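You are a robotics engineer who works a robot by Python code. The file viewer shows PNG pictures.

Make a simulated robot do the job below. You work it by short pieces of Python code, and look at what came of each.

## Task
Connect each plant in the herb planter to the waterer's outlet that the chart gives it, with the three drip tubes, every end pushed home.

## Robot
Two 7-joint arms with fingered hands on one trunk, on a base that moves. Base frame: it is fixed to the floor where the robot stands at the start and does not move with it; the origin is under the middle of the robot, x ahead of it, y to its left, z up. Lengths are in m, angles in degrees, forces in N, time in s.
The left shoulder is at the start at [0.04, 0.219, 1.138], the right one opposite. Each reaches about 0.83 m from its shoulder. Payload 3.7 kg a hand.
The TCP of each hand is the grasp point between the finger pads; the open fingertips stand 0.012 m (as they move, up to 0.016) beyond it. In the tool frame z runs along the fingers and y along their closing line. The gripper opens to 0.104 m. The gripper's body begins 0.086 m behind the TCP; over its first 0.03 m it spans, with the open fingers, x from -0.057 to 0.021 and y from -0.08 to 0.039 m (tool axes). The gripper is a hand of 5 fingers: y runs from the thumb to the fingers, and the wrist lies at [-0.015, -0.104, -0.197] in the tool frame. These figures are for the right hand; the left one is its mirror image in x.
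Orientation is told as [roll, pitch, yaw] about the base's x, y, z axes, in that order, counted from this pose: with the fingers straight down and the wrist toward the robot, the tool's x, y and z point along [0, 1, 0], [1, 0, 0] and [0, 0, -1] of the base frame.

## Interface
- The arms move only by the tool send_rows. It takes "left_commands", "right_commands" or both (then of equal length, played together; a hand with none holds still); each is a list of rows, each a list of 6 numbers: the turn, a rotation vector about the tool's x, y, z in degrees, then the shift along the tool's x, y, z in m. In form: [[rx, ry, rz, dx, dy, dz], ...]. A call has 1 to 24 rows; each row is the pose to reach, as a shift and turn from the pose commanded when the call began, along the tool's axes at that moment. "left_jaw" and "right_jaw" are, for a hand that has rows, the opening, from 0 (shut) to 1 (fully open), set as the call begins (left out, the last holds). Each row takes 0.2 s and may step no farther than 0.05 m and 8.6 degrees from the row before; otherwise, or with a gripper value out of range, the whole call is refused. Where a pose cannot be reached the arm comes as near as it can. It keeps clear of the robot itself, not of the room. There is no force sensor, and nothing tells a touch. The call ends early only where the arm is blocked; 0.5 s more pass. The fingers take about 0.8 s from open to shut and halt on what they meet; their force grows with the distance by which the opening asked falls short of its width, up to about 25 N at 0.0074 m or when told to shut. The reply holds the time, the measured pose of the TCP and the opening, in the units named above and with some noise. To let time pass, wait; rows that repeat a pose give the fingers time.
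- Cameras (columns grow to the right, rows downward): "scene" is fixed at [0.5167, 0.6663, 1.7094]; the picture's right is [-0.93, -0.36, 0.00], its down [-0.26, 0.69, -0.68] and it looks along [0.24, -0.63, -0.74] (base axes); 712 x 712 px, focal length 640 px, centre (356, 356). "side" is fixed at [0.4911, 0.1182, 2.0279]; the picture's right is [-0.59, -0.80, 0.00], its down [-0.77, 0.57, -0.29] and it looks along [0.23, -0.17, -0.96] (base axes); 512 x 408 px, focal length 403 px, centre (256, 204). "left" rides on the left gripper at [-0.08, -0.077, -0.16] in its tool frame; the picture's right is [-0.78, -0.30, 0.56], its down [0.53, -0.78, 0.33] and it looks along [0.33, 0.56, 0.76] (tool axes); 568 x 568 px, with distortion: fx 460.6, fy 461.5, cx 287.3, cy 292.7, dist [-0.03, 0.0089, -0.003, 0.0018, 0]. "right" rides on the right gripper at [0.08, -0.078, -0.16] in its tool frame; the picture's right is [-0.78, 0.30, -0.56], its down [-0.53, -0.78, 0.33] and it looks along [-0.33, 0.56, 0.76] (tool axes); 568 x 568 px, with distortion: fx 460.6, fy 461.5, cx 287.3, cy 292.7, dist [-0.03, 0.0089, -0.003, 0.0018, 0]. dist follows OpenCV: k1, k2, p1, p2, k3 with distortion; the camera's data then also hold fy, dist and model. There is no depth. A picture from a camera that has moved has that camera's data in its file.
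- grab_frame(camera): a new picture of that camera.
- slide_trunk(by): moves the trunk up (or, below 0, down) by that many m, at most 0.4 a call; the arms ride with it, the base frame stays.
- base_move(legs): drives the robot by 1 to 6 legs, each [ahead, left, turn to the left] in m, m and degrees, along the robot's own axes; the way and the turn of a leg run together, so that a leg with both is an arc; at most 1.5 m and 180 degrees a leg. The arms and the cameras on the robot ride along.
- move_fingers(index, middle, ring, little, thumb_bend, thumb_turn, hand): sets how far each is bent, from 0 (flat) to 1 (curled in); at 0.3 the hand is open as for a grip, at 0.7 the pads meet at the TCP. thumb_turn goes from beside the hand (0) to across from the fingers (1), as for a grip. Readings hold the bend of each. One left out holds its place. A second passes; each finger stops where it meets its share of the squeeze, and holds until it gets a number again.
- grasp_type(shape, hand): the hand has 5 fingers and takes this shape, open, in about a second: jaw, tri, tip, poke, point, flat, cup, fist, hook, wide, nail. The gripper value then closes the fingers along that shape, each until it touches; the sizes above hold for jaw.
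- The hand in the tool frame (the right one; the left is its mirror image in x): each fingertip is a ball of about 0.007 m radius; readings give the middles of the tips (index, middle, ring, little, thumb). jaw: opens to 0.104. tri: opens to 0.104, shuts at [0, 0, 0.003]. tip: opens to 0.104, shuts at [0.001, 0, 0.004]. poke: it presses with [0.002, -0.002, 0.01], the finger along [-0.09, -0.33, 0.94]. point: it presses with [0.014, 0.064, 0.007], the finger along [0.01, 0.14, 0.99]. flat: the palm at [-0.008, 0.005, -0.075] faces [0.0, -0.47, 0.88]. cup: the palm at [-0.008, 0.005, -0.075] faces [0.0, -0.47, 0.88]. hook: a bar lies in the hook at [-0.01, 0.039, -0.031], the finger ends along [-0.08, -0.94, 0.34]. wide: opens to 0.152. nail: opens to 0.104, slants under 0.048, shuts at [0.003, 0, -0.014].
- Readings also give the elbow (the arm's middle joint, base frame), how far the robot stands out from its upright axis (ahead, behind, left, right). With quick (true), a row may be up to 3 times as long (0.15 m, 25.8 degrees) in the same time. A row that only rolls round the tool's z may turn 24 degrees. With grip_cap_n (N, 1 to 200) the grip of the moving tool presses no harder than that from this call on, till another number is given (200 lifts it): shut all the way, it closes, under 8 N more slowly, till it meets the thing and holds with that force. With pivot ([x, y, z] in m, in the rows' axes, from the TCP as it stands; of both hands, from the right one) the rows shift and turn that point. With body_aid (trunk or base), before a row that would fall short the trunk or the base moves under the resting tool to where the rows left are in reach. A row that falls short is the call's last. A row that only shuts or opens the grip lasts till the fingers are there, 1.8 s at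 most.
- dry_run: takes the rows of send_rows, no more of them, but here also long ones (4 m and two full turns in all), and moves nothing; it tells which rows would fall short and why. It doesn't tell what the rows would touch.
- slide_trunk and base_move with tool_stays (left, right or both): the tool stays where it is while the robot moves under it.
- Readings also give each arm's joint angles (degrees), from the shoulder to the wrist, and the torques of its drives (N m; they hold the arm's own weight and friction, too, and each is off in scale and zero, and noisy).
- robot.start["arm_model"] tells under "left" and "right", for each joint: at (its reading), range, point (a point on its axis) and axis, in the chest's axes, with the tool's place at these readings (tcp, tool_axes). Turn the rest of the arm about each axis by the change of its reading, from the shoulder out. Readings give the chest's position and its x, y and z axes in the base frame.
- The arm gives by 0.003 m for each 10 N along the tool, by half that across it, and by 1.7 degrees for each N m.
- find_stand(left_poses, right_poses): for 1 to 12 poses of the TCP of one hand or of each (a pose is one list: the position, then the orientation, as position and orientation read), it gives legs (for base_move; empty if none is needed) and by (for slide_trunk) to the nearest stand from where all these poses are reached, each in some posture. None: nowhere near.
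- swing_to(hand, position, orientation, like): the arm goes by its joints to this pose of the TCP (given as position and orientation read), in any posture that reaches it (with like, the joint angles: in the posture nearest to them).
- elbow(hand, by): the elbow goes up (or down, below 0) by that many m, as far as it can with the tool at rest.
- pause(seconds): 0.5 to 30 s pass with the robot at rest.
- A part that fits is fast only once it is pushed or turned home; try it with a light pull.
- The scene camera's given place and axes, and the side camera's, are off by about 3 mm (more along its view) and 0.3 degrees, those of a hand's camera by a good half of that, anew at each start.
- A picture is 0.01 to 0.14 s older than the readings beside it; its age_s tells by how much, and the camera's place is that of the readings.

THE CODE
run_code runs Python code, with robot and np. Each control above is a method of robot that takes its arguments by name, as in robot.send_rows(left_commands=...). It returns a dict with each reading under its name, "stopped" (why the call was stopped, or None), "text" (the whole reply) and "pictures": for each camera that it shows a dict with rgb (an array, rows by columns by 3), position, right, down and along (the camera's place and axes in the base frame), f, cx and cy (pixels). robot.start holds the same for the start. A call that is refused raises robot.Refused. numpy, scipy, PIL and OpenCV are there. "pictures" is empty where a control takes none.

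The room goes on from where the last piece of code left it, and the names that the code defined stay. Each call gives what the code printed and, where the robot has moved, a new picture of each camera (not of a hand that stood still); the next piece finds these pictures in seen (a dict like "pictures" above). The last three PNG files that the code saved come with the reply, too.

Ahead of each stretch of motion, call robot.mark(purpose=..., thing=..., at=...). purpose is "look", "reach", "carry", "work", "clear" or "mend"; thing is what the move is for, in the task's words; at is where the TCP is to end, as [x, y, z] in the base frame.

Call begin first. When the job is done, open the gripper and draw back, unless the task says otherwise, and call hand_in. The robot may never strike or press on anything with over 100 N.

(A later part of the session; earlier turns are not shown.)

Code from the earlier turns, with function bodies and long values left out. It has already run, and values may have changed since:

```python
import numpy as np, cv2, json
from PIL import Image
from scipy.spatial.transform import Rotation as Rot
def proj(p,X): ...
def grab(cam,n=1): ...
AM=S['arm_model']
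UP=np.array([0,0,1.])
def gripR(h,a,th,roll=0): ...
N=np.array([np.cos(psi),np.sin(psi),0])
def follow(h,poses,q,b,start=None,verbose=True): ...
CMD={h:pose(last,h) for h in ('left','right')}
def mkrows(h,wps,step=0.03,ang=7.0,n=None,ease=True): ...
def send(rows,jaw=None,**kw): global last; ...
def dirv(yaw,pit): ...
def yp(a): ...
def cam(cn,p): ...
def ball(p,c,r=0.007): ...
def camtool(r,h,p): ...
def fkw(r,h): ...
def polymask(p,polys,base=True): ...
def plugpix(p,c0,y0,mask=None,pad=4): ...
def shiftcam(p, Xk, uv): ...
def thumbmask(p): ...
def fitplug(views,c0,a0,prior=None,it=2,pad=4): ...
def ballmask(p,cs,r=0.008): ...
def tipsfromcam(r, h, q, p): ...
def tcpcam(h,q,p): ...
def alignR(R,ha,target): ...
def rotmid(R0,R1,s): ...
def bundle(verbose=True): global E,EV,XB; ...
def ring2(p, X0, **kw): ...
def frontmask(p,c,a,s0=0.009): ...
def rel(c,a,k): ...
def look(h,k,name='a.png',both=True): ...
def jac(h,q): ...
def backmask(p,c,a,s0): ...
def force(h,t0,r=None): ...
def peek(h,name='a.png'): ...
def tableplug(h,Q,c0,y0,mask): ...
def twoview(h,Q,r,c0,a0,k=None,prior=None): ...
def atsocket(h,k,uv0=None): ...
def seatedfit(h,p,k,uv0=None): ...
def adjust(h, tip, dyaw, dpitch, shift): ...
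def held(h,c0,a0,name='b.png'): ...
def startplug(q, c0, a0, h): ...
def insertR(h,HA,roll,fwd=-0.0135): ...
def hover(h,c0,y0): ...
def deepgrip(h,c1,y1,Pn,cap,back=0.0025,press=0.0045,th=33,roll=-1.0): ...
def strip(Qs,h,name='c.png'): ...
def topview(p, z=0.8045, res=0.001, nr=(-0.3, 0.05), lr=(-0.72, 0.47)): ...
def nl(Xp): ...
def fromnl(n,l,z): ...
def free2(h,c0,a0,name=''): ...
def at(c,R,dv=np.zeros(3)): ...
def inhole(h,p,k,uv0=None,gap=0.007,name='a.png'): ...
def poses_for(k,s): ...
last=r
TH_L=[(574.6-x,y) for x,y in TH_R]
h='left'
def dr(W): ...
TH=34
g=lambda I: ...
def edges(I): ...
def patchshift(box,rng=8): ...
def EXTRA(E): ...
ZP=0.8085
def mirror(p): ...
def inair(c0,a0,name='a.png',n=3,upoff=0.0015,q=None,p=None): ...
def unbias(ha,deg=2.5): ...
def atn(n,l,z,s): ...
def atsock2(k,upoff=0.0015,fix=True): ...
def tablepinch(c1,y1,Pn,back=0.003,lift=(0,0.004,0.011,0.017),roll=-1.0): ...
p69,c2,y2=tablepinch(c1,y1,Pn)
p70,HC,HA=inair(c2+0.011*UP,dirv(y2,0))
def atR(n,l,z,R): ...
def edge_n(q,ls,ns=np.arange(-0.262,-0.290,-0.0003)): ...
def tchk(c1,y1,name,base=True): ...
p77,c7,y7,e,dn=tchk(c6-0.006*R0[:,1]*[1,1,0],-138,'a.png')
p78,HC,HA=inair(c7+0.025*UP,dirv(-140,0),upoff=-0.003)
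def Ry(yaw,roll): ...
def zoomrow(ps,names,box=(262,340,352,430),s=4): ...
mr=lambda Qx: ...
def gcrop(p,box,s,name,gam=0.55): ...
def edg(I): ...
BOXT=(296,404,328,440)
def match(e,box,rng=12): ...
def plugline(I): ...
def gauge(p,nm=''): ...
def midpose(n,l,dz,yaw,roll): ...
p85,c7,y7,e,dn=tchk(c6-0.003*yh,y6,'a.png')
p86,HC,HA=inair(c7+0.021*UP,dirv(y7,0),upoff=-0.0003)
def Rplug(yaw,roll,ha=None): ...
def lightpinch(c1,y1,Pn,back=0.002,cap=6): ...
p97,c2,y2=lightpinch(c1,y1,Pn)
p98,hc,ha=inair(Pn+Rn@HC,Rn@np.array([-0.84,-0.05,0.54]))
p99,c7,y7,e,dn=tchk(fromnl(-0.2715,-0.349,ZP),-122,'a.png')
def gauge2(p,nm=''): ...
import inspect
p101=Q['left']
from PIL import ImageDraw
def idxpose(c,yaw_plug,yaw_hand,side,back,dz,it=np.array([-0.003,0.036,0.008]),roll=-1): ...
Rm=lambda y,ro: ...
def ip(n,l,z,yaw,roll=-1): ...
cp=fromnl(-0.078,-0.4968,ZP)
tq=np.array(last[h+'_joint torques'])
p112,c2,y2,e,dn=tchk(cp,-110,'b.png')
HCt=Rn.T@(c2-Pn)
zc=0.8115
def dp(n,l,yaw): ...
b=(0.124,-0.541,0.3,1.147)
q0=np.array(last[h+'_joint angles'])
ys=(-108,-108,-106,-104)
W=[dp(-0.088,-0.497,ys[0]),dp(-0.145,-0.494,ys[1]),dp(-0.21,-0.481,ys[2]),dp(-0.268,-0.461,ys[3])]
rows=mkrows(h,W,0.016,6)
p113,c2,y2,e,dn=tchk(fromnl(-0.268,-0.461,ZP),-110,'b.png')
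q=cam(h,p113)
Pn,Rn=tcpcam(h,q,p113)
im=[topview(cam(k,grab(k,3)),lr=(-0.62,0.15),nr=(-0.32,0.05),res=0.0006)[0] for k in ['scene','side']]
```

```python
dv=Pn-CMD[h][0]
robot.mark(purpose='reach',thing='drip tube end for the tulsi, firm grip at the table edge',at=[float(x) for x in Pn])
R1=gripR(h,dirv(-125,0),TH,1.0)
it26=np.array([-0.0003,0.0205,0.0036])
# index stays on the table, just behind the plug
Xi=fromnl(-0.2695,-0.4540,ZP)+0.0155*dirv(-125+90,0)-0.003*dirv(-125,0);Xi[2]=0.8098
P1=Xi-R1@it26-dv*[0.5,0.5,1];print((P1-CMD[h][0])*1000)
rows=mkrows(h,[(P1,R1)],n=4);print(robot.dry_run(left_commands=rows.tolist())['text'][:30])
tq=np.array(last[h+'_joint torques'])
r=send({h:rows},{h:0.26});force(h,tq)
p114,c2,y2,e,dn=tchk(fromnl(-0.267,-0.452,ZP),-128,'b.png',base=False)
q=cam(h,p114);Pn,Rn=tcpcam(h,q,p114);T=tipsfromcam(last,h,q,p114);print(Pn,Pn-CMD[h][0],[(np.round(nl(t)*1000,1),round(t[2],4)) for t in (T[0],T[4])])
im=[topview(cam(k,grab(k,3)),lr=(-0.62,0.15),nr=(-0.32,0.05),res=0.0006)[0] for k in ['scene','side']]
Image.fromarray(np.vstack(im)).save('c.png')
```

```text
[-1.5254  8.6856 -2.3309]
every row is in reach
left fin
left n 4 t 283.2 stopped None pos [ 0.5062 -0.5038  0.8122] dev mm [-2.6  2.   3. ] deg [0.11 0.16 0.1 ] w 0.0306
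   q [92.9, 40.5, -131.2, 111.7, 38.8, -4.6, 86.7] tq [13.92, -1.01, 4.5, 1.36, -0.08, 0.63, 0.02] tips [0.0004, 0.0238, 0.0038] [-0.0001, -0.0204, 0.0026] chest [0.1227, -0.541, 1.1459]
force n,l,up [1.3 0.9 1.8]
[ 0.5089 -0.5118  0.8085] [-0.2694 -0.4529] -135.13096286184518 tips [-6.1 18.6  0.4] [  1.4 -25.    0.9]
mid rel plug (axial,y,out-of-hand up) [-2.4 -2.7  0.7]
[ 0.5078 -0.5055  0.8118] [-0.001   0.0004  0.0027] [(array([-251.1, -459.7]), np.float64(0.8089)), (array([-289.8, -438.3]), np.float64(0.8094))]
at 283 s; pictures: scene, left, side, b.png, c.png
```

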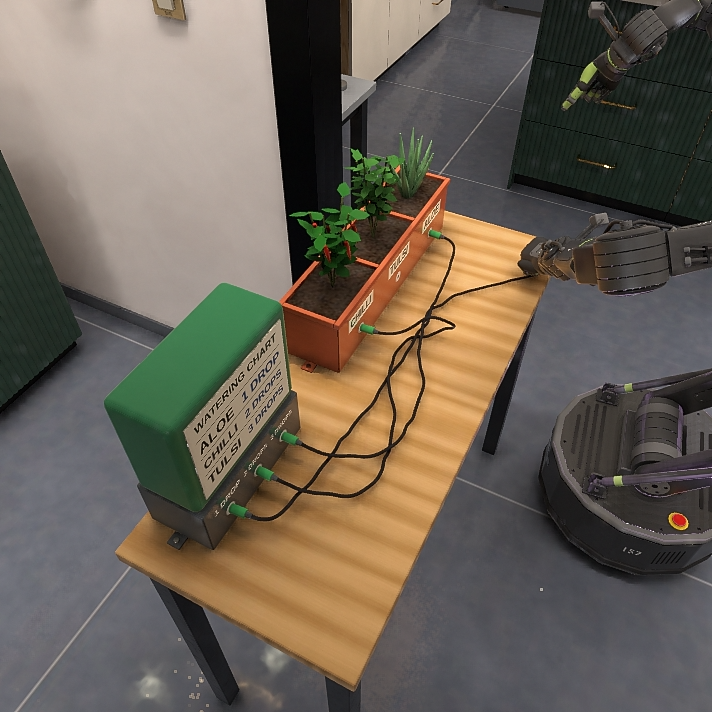

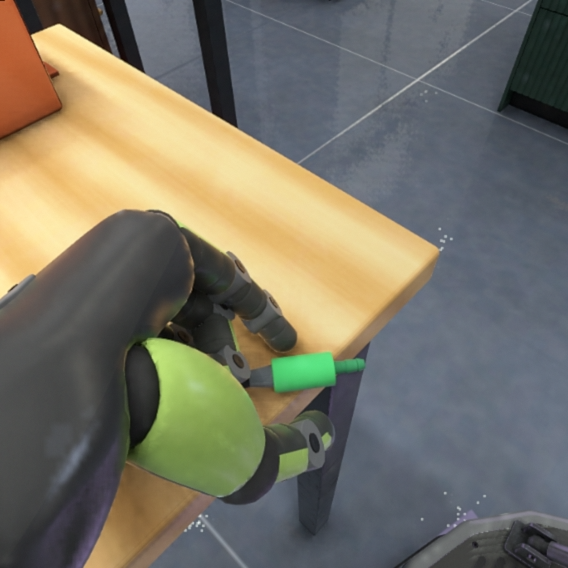

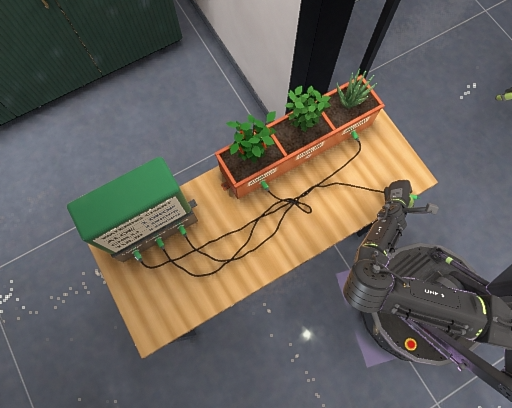

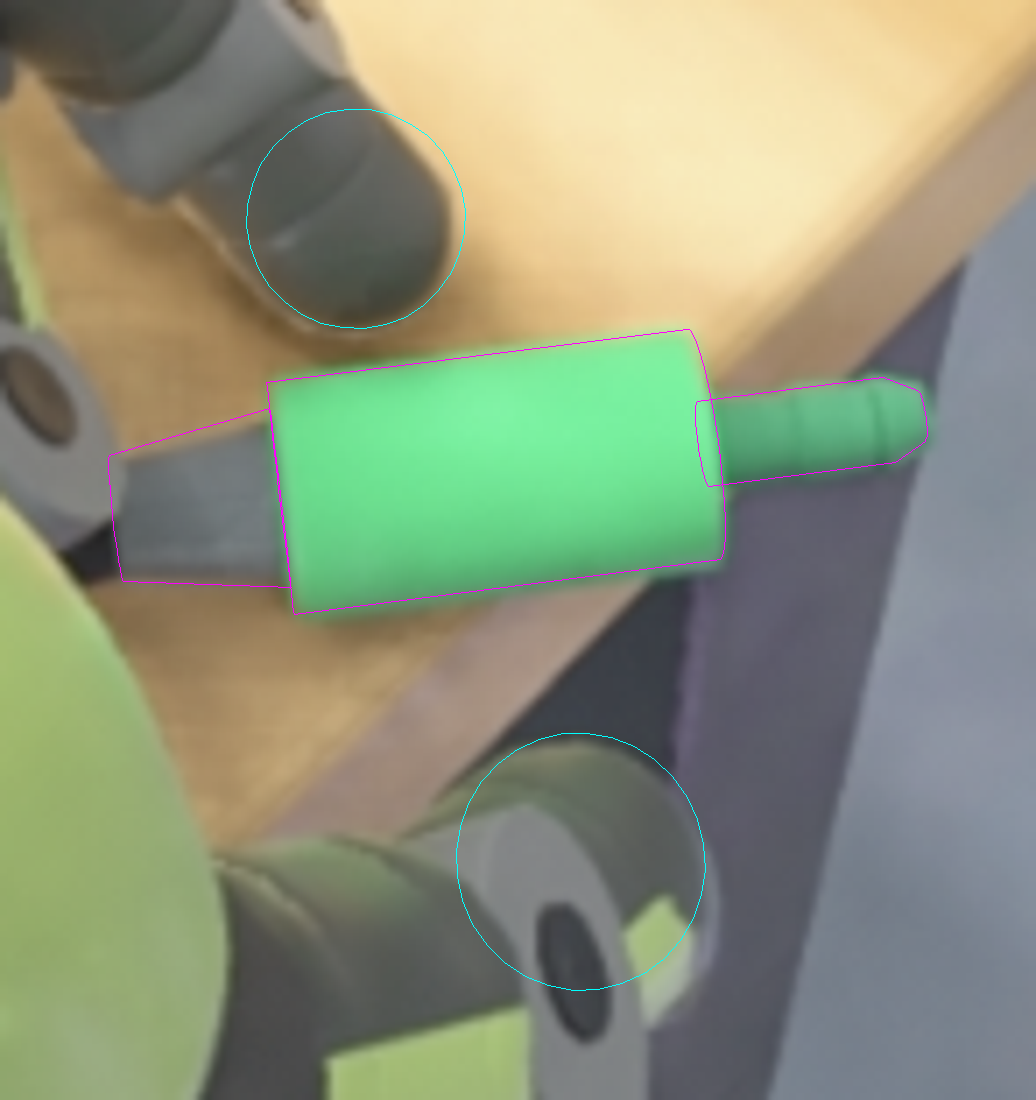

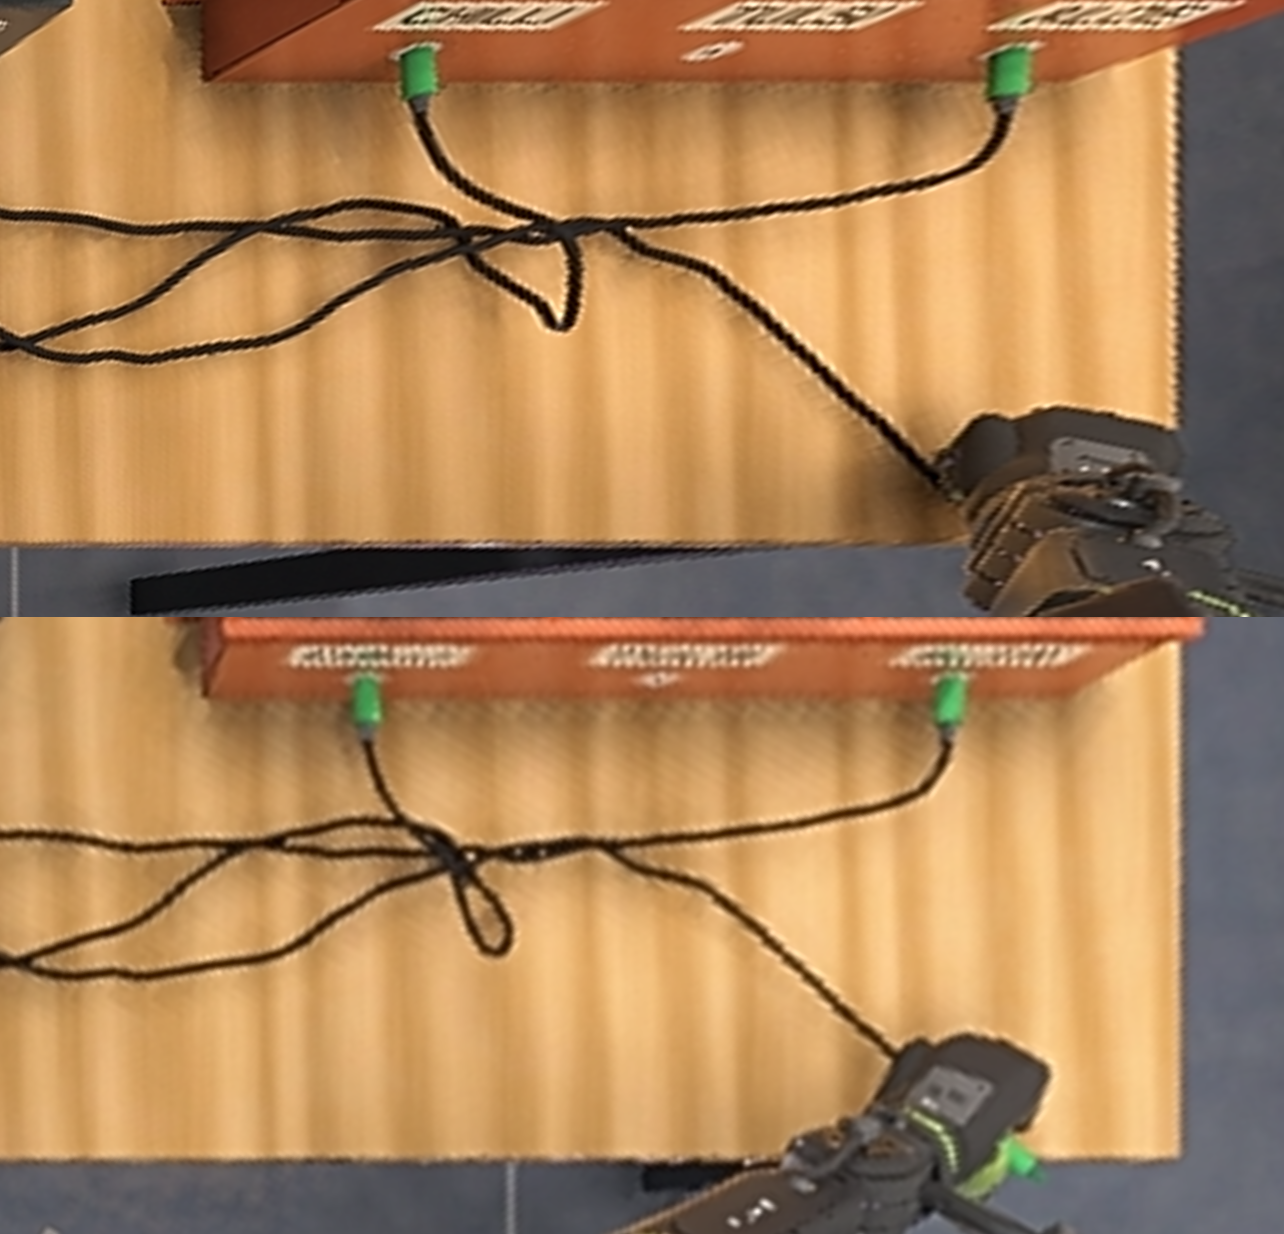

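```python
def edgen(p,ls):
    q=cam(h,p);g=p['rgb'].astype(np.float32);out=[]
    for l in ls:
        ns=np.arange(-0.262,-0.288,-0.0001);Pw=np.array([fromnl(n_,l,0.8015) for n_ in ns]);uv=proj(q,Pw).astype(np.float32)-0.5
        v=cv2.remap(g,uv[None,:,0],uv[None,:,1],cv2.INTER_LINEAR)[0].mean(1)
        d=-np.gradient(np.convolve(v,np.ones(7)/7,'same'))[8:-8];ns_=ns[8:-8]
        pk=[i for i in range(1,len(d)-1) if d[i]>d[i-1] and d[i]>=d[i+1] and d[i]>0.8]
        out.append([(round(ns_[i]*1000,1),round(float(d[i]),1)) for i in pk])
    return out
for o in edgen(p114,[-0.48,-0.49,-0.51,-0.53,-0.435,-0.39,-0.38]):print(o)
print('B');
for k in ('p97','p98','p99'):
    pp=globals()[k];qq=cam(h,pp);Pq,Rq=tcpcam(h,qq,pp);print(k,nl(Pq),Pq[2].round(4),[edgen(pp,[l]) for l in (-0.39,-0.42)])
    try:
        uv,cc,yy=plugpix(qq,startplug(qq,Pq+Rq@np.array([-0.003,0,0.005]),dirv(-132,0),h)*[1,1,0]+ZP*UP,-132,mask=polymask(qq,[TH_L]));print('  plug',nl(cc),yy,'in hand',Rq.T@(cc-Pq)*1000,'R err',np.degrees(Rot.from_matrix(Rq@gripR(h,dirv(yy,0),TH,6.5).T).as_rotvec()))
    except Exception as ex:print(ex)
strip([p97,p98,p99,p114],h,'a.png')
```

```text
[(np.float64(-270.3), 1.3), (np.float64(-272.0), 2.8), (np.float64(-273.2), 3.7), (np.float64(-279.1), 4.5)]
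[(np.float64(-270.2), 1.2), (np.float64(-271.9), 2.3), (np.float64(-273.2), 3.0)]
[(np.float64(-270.0), 0.9), (np.float64(-272.0), 2.5), (np.float64(-273.0), 2.3)]
[(np.float64(-270.2), 1.2), (np.float64(-271.9), 2.8), (np.float64(-272.9), 2.8), (np.float64(-279.0), 1.1)]
[(np.float64(-271.9), 0.9), (np.float64(-273.4), 1.6), (np.float64(-279.3), 3.2)]
[(np.float64(-270.8), 2.4), (np.float64(-279.3), 0.8)]
[(np.float64(-272.4), 1.3), (np.float64(-280.5), 9.0)]
B
p97 [-0.1247 -0.3821] 0.8143 [[[]], [[]]]
  plug [-0.1225 -0.3861] -83.80608313419027 in hand [-0.4072  1.2028  7.2537] R err [-0.9983  6.9741  1.0901]
p98 [-0.2693 -0.3542] 0.818 [[[(np.float64(-269.5), 0.8), (np.float64(-271.6), 3.2), (np.float64(-272.9), 2.7), (np.float64(-279.0), 2.9), (np.float64(-284.1), 5.6)]], [[(np.float64(-269.9), 1.2), (np.float64(-271.6), 2.8), (np.float64(-272.9), 2.9), (np.float64(-279.3), 9.8)]]]
  plug [-0.2689 -0.3587] -120.13362280441297 in hand [ 1.7949  1.7153 10.2696] R err [3.2352 6.7495 8.9682]
p99 [-0.2694 -0.3475] 0.8116 [[[(np.float64(-272.8), 2.6), (np.float64(-274.2), 2.6), (np.float64(-282.6), 1.5), (np.float64(-287.0), 8.6)]], [[(np.float64(-270.5), 1.0), (np.float64(-272.8), 2.6), (np.float64(-274.1), 2.8), (np.float64(-282.8), 8.8)]]]
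  plug [-0.2716 -0.3505] -125.2100883886988 in hand [-1.3417 -1.3532  4.5516] R err [-0.401  -0.2311  8.2602]
at 283 s; pictures: a.png
```

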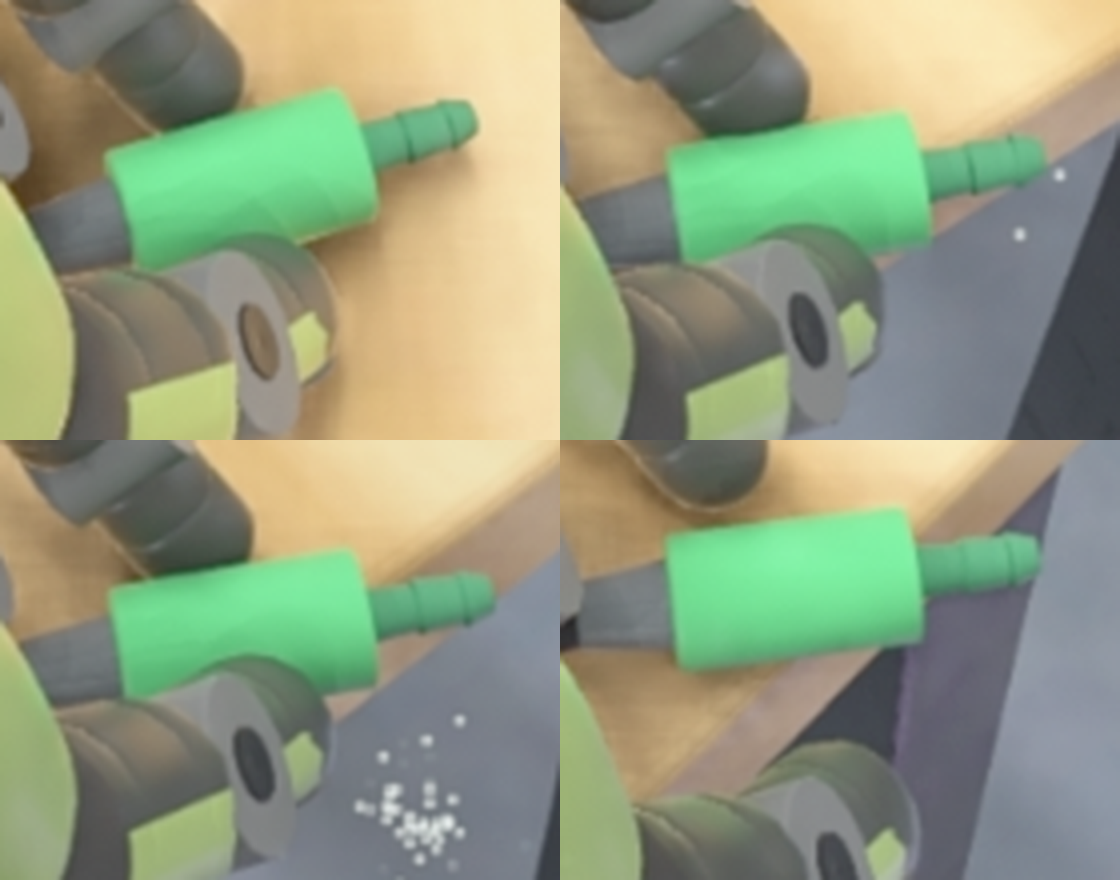

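```python
dv=Pn-CMD[h][0];yy=-135.5
cp=c2-0.0028*dirv(yy+90,0)-0.003*dirv(yy,0);n_,l_=nl(cp);print(n_,l_)
P1,R1=midpose(n_,l_,-0.0011,yy,6.5);P1=P1-dv*[0.7,0.7,0.9];print((P1-CMD[h][0])*1000)
rows=mkrows(h,[(P1,R1)],n=4);print(robot.dry_run(left_commands=rows.tolist())['text'][:230])
tq=np.array(last[h+'_joint torques'])
r=send({h:rows},{h:0.21});force(h,tq)
p115,c3,y3,e,dn=tchk(c2,y2,'b.png',base=False)
q=cam(h,p115);Pn,Rn=tcpcam(h,q,p115);T=tipsfromcam(last,h,q,p115);print(Pn,Pn-CMD[h][0],[(np.round(nl(t)*1000,1),round(t[2],4)) for t in (T[0],T[4])])
print(np.degrees(Rot.from_matrix(Rn@R1.T).as_rotvec()))
```

```text
-0.26967921558510555 -0.44877009816693736
[ 2.8528 -0.9273 -1.3524]
every row is in reach
left fingertips at the last pose, as now bent (base frame): [[0.525, -0.524, 0.809], [0.53, -0.476, 0.844], [0.54, -0.462, 0.841], [0.549, -0.452, 0.84], [0.495, -0.492, 0.805]]
left n 4 t 284.6 stopped None pos [ 0.5078 -0.5054  0.8102] dev mm [-3.9  1.4  2.4] deg [-0.14  0.   -0.11] w 0.0191
   q [95.2, 36.8, -136.9, 105.8, 35.2, 9.7, 83.2] tq [14.34, -1.18, 4.59, 0.14, 0.15, 0.88, 0.04] tips [0.0005, 0.0181, 0.0041] [0.0001, -0.0188, 0.0033] chest [0.1224, -0.5406, 1.1459]
force n,l,up [1.1 0.6 2. ]
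[ 0.5073 -0.5095  0.8085] [-0.2712 -0.4508] -136.62878125056642 tips [-1.6 16.4  1.3] [ -1.1 -20.4  -2.2]
mid rel plug (axial,y,out-of-hand up) [-1.4 -2.  -0.2]
[ 0.5082 -0.5058  0.8113] [-0.0035  0.0009  0.0035] [(array([-257.7, -460.1]), np.float64(0.8098)), (array([-286. , -436.8]), np.float64(0.8063))]
[-0.1679 -0.24   -0.0381]
at 285 s; pictures: scene, left, side, b.png
```

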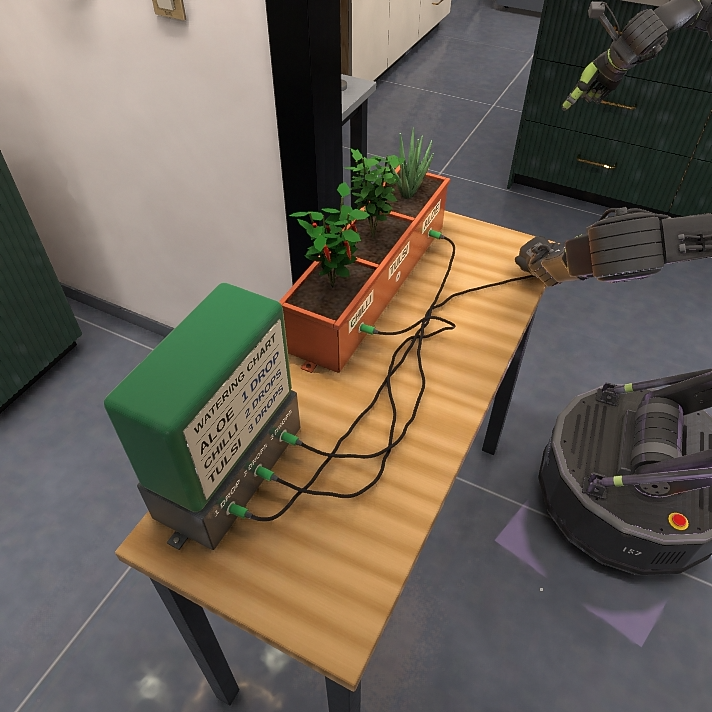

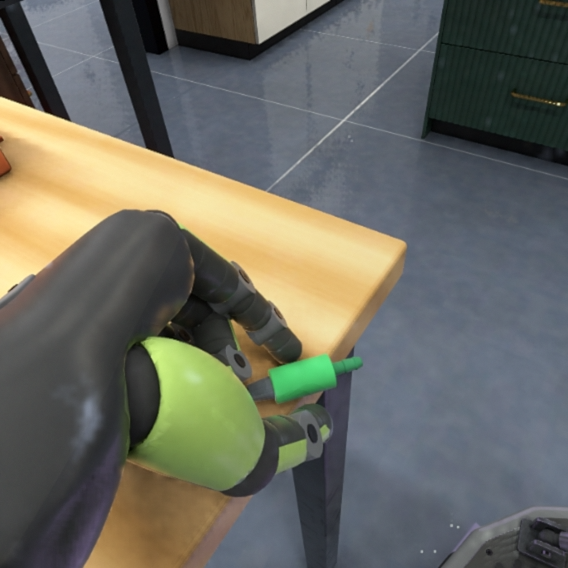

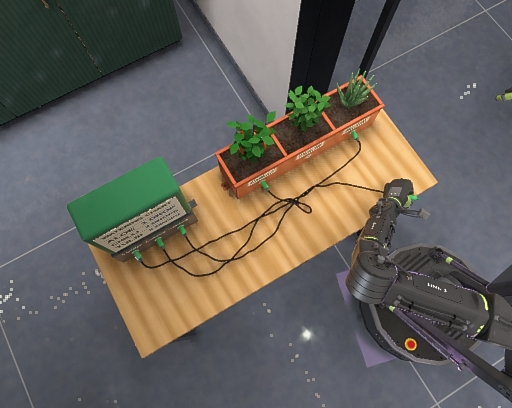

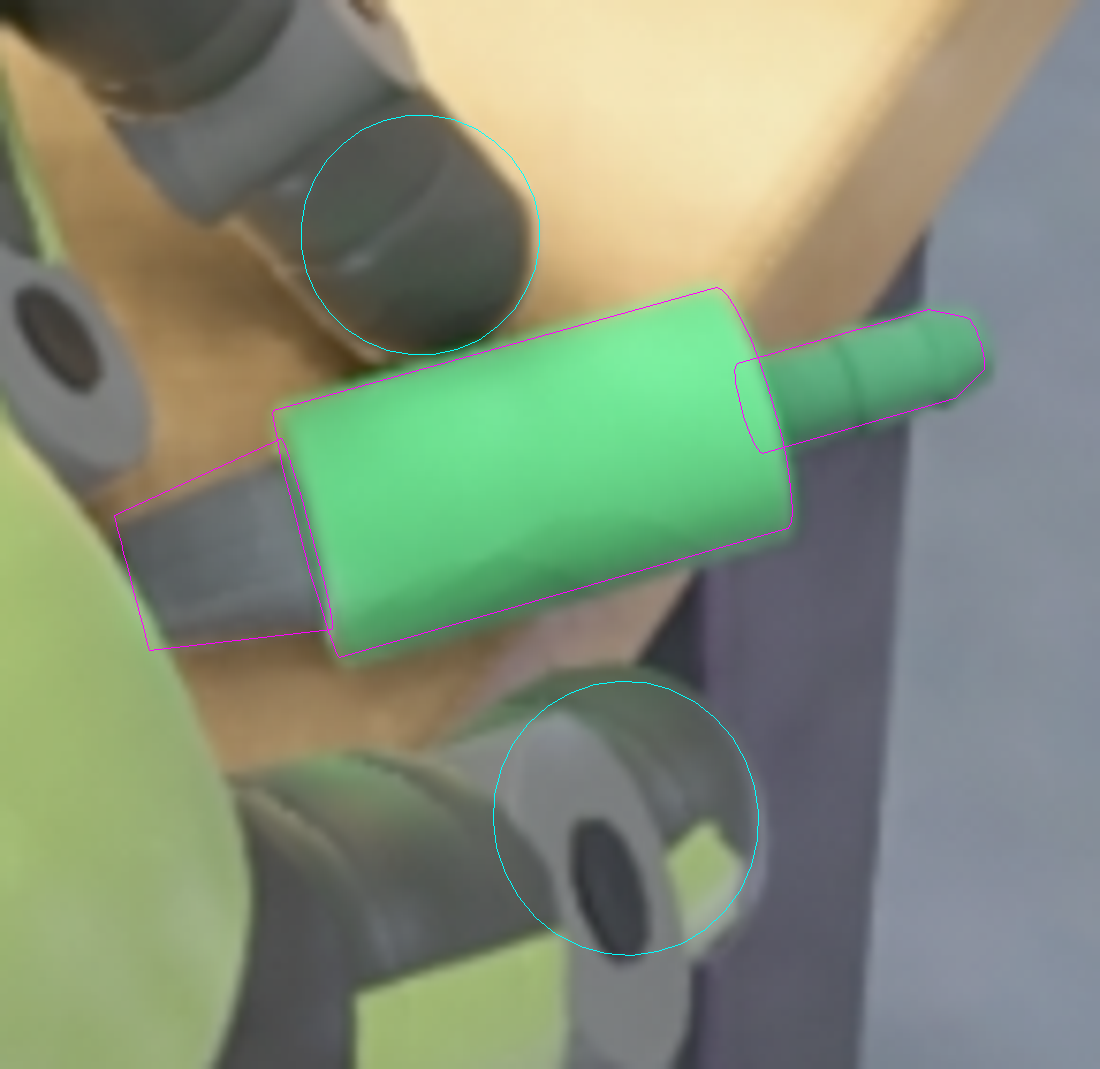

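```python
P,R=CMD[h]
r=send({h:np.array([np.r_[0,0,0,R.T@(-0.0007*UP+0.001*dirv(yy+90,0))]])},{h:0.0},grip_cap_n=1.5);force(h,tq)
import time
p116,c3,y3,e,dn=tchk(c3,y3,'b.png');gauge2(p116,'light')
strip([p85,p86,p69,p116],h,'a.png')
```

```text
left n 1 t 285.3 stopped None pos [ 0.5119 -0.5073  0.8118] dev mm [-0.5  0.2  4.7] deg [-0.14 -0.28 -0.09] w 0.0038
   q [95.3, 36.4, -136.9, 105.3, 35.4, 10.0, 83.5] tq [12.94, -1.07, 3.13, 0.61, -0.08, 0.41, -0.06] tips [-0.0005, 0.0126, 0.0055] [0.0003, -0.0136, 0.0044] chest [0.1226, -0.5409, 1.1459]
force n,l,up [-0.3  1.1 -1.5]
[ 0.5089 -0.5113  0.8085] [-0.2695 -0.4523] -137.37803352659955 tips [-1.1 12.4  0.3] [ -1.5 -13.7  -2.4]
mid rel plug (axial,y,out-of-hand up) [-1.3 -0.7 -0.9]
light      thumb [1.5 0.5] slope -0.28  across 44.8 along -8.3
at 285 s; pictures: scene, left, side, b.png, a.png
```

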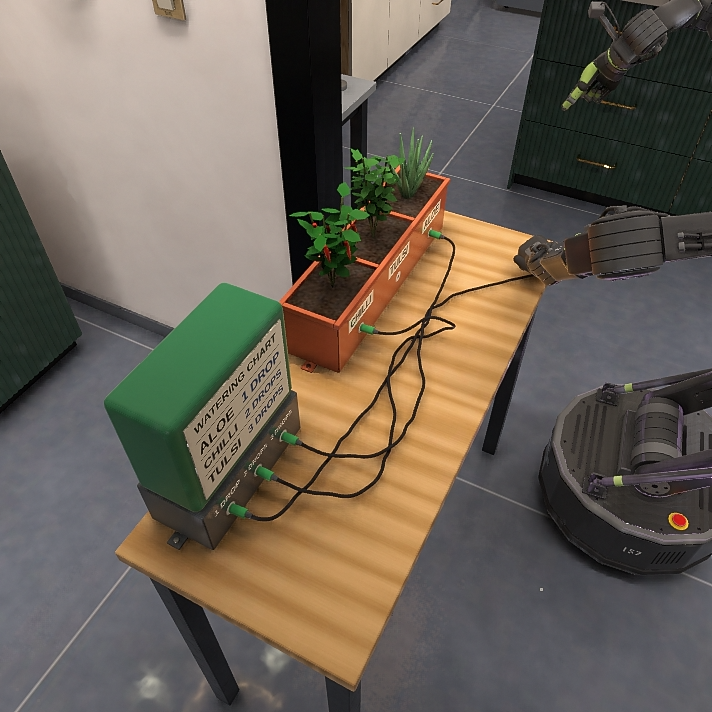

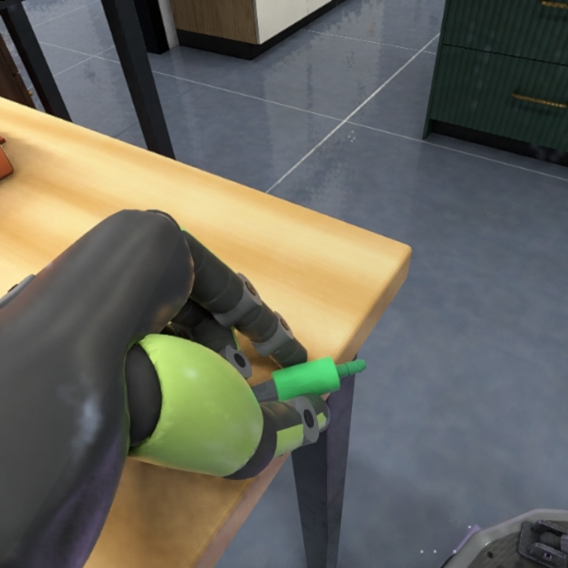

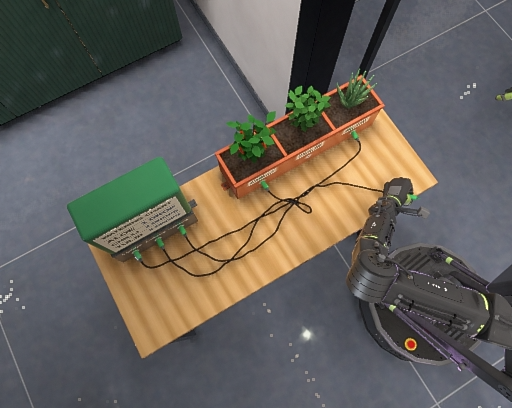

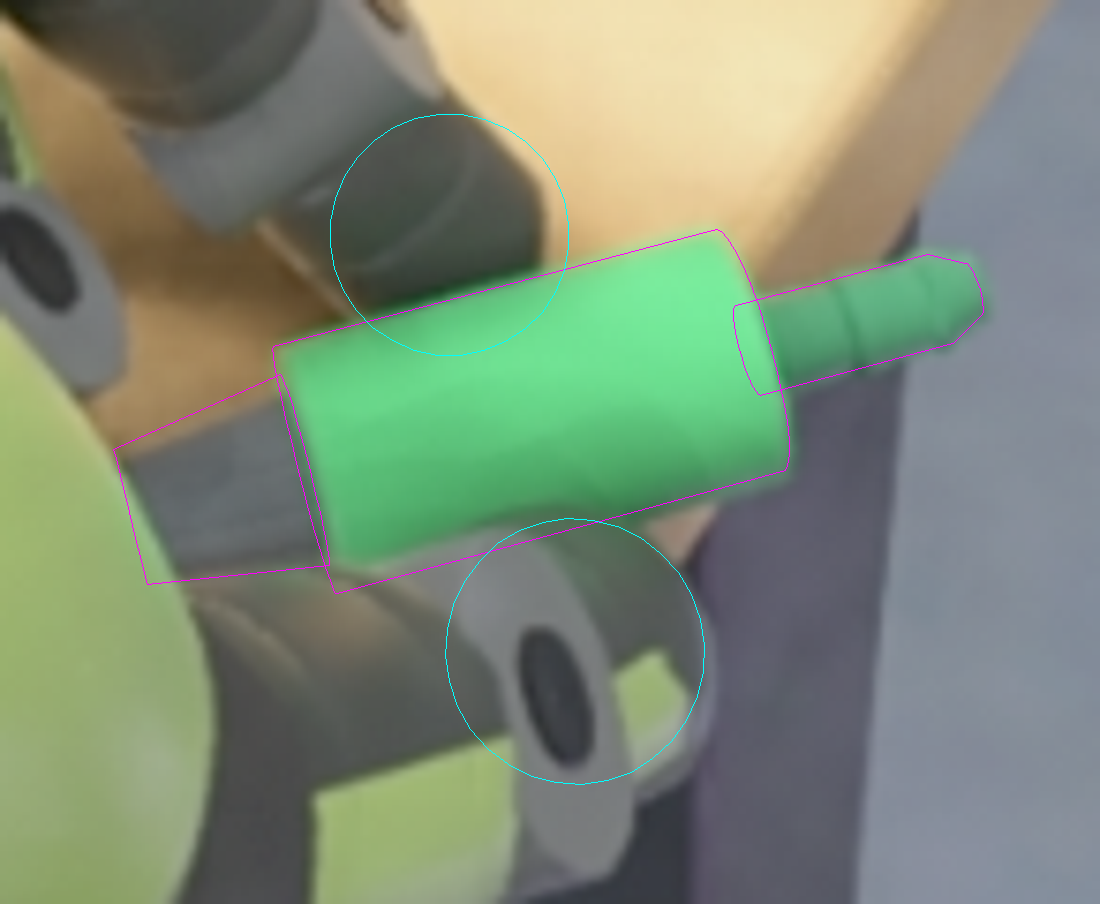

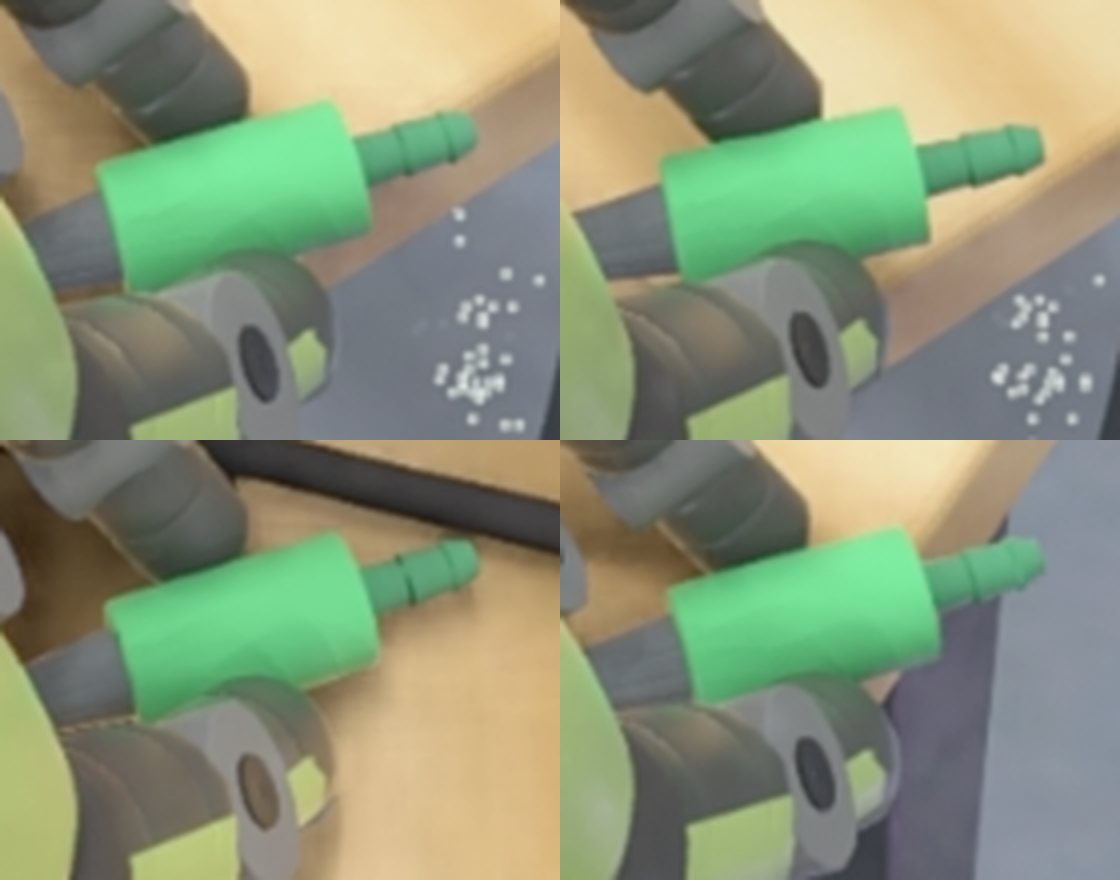

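```python
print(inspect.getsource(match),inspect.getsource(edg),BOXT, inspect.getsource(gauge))
p117=grab(h,4)
lst=[('69 table L',p69),('70 table F',p70),('77 deep L',p77),('78 deep F',p78),('85 good L',p85),('86 good F',p86),('101 B F',p101),('112 tab6',p112),('116 now',p116),('117 now',p117)]
ims=[]
for k,v in lst:
    im=Image.fromarray((255*(v['rgb']/255.)**0.6).astype(np.uint8)).crop((245,320,355,445)).resize((330,375),Image.LANCZOS);ImageDraw.Draw(im).text((5,5),k,fill=(255,255,0));ims.append(np.array(im))
ims+= [ims[0]*0]*2
Image.fromarray(np.vstack([np.hstack(ims[i:i+4]) for i in range(0,12,4)])).save('a.png')
for k,v in lst:gauge2(v,k)
```

```text
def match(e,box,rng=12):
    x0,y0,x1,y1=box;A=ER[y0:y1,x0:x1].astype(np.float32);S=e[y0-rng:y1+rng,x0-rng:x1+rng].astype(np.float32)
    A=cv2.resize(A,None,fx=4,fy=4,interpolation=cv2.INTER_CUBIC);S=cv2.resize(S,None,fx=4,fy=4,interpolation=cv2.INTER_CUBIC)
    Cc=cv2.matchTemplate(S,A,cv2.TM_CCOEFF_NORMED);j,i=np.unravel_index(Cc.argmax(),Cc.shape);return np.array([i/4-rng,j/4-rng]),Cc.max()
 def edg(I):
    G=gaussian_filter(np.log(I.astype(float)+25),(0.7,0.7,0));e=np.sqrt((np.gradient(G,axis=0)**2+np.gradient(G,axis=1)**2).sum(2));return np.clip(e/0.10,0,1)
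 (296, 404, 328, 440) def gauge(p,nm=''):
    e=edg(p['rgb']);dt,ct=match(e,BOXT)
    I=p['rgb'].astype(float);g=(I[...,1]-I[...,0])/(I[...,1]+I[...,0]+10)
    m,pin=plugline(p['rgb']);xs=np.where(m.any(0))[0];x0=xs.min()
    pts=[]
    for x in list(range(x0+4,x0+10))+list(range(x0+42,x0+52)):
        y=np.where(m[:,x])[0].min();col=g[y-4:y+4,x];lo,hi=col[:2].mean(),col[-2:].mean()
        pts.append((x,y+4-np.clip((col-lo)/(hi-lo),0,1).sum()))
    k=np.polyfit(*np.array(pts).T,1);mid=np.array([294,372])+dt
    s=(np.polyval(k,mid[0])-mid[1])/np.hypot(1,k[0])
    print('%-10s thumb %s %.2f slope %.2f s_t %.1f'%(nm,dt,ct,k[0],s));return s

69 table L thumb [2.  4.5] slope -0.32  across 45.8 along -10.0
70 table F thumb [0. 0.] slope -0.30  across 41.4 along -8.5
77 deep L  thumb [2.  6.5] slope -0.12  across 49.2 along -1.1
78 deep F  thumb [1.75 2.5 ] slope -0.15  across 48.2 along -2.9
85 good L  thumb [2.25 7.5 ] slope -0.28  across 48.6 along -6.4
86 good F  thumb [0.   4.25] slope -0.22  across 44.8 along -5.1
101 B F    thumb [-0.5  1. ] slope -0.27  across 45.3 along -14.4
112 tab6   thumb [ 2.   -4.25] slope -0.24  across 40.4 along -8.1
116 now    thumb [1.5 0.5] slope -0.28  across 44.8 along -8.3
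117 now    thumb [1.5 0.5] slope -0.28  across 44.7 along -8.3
at 285 s; pictures: a.png
```

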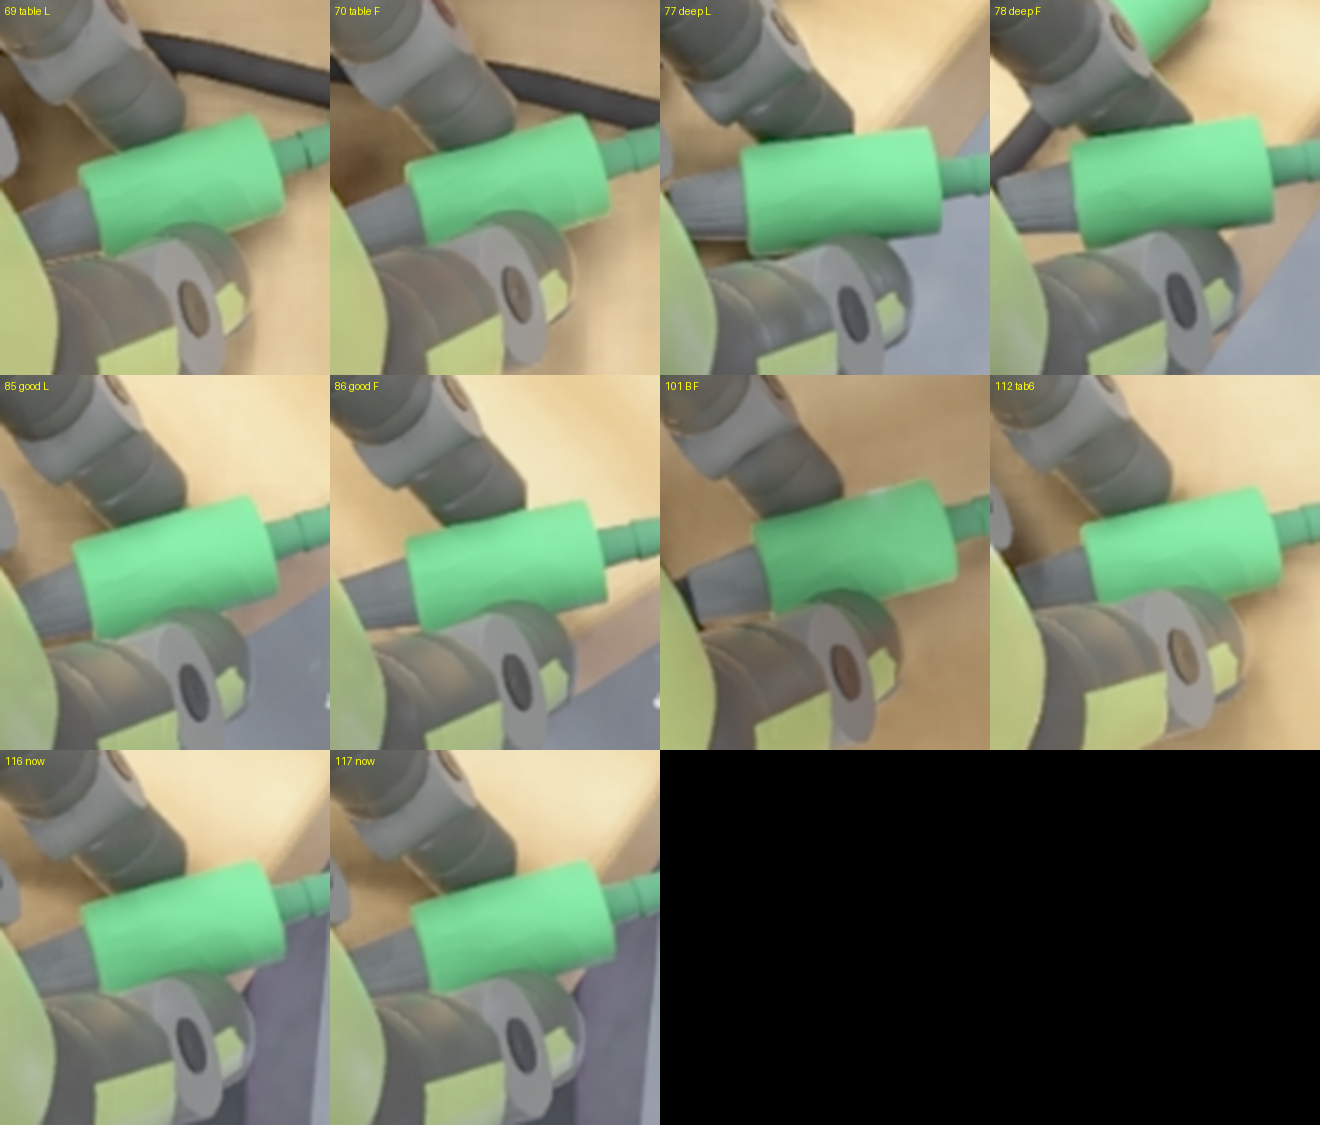

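```python
P,R=CMD[h]
robot.mark(purpose='carry',thing='drip tube end for the tulsi',at=[float(x) for x in (XB['tulsi']-0.04*N)])
back=-dirv(-137,0)
rows=np.array([np.r_[0,0,0,R.T@(z*UP+b_*back)] for z,b_ in ((0,0),(0.002,0),(0.008,0.0005),(0.016,0.0015),(0.022,0.003))])
r=send({h:rows},{h:0.0},grip_cap_n=25)
q=cam(h,grab(h,1));
p118=grab(h,3);q=cam(h,p118);Pn,Rn=tcpcam(h,q,p118)
_,hc,ha=inair(Pn+Rn@np.array([-0.0015,0,0.004]),Rn@np.array([-0.84,-0.08,0.53]),upoff=-0.0004,q=q,p=p118,name='b.png');gauge2(p118,'firm')
strip([p86,p101,p70,p118],h,'a.png')
```

```text
left n 5 t 286.8 stopped None pos [ 0.5131 -0.5047  0.8287] dev mm [-1.5  0.7 -0.4] deg [ 0.07 -0.07  0.01] w 0.0093
   q [99.7, 36.3, -139.1, 107.2, 35.9, 10.6, 85.5] tq [13.99, -1.33, 5.11, 0.22, 0.09, 0.87, -0.04] tips [-0.001, 0.012, 0.0039] [-0.0013, -0.0122, 0.0035] chest [0.1227, -0.5408, 1.1459]
plug [ 0.5106 -0.5092  0.8295] yaw -136.8 pitch 4.5 sd [0.04 0.05 0.05 0.25 0.41] tip [ 0.4914 -0.5273  0.8316]
tips in plug frame (axial,left,up) mm [-1.  11.4  0.8] [ -0.7 -12.7  -1.6]
in hand [-2.0376  0.5567  3.8559] [-0.8707 -0.0104  0.4917]
firm       thumb [ 1.5  -1.25] slope -0.33  across 44.4 along -8.9
at 287 s; pictures: scene, left, side, b.png, a.png
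```

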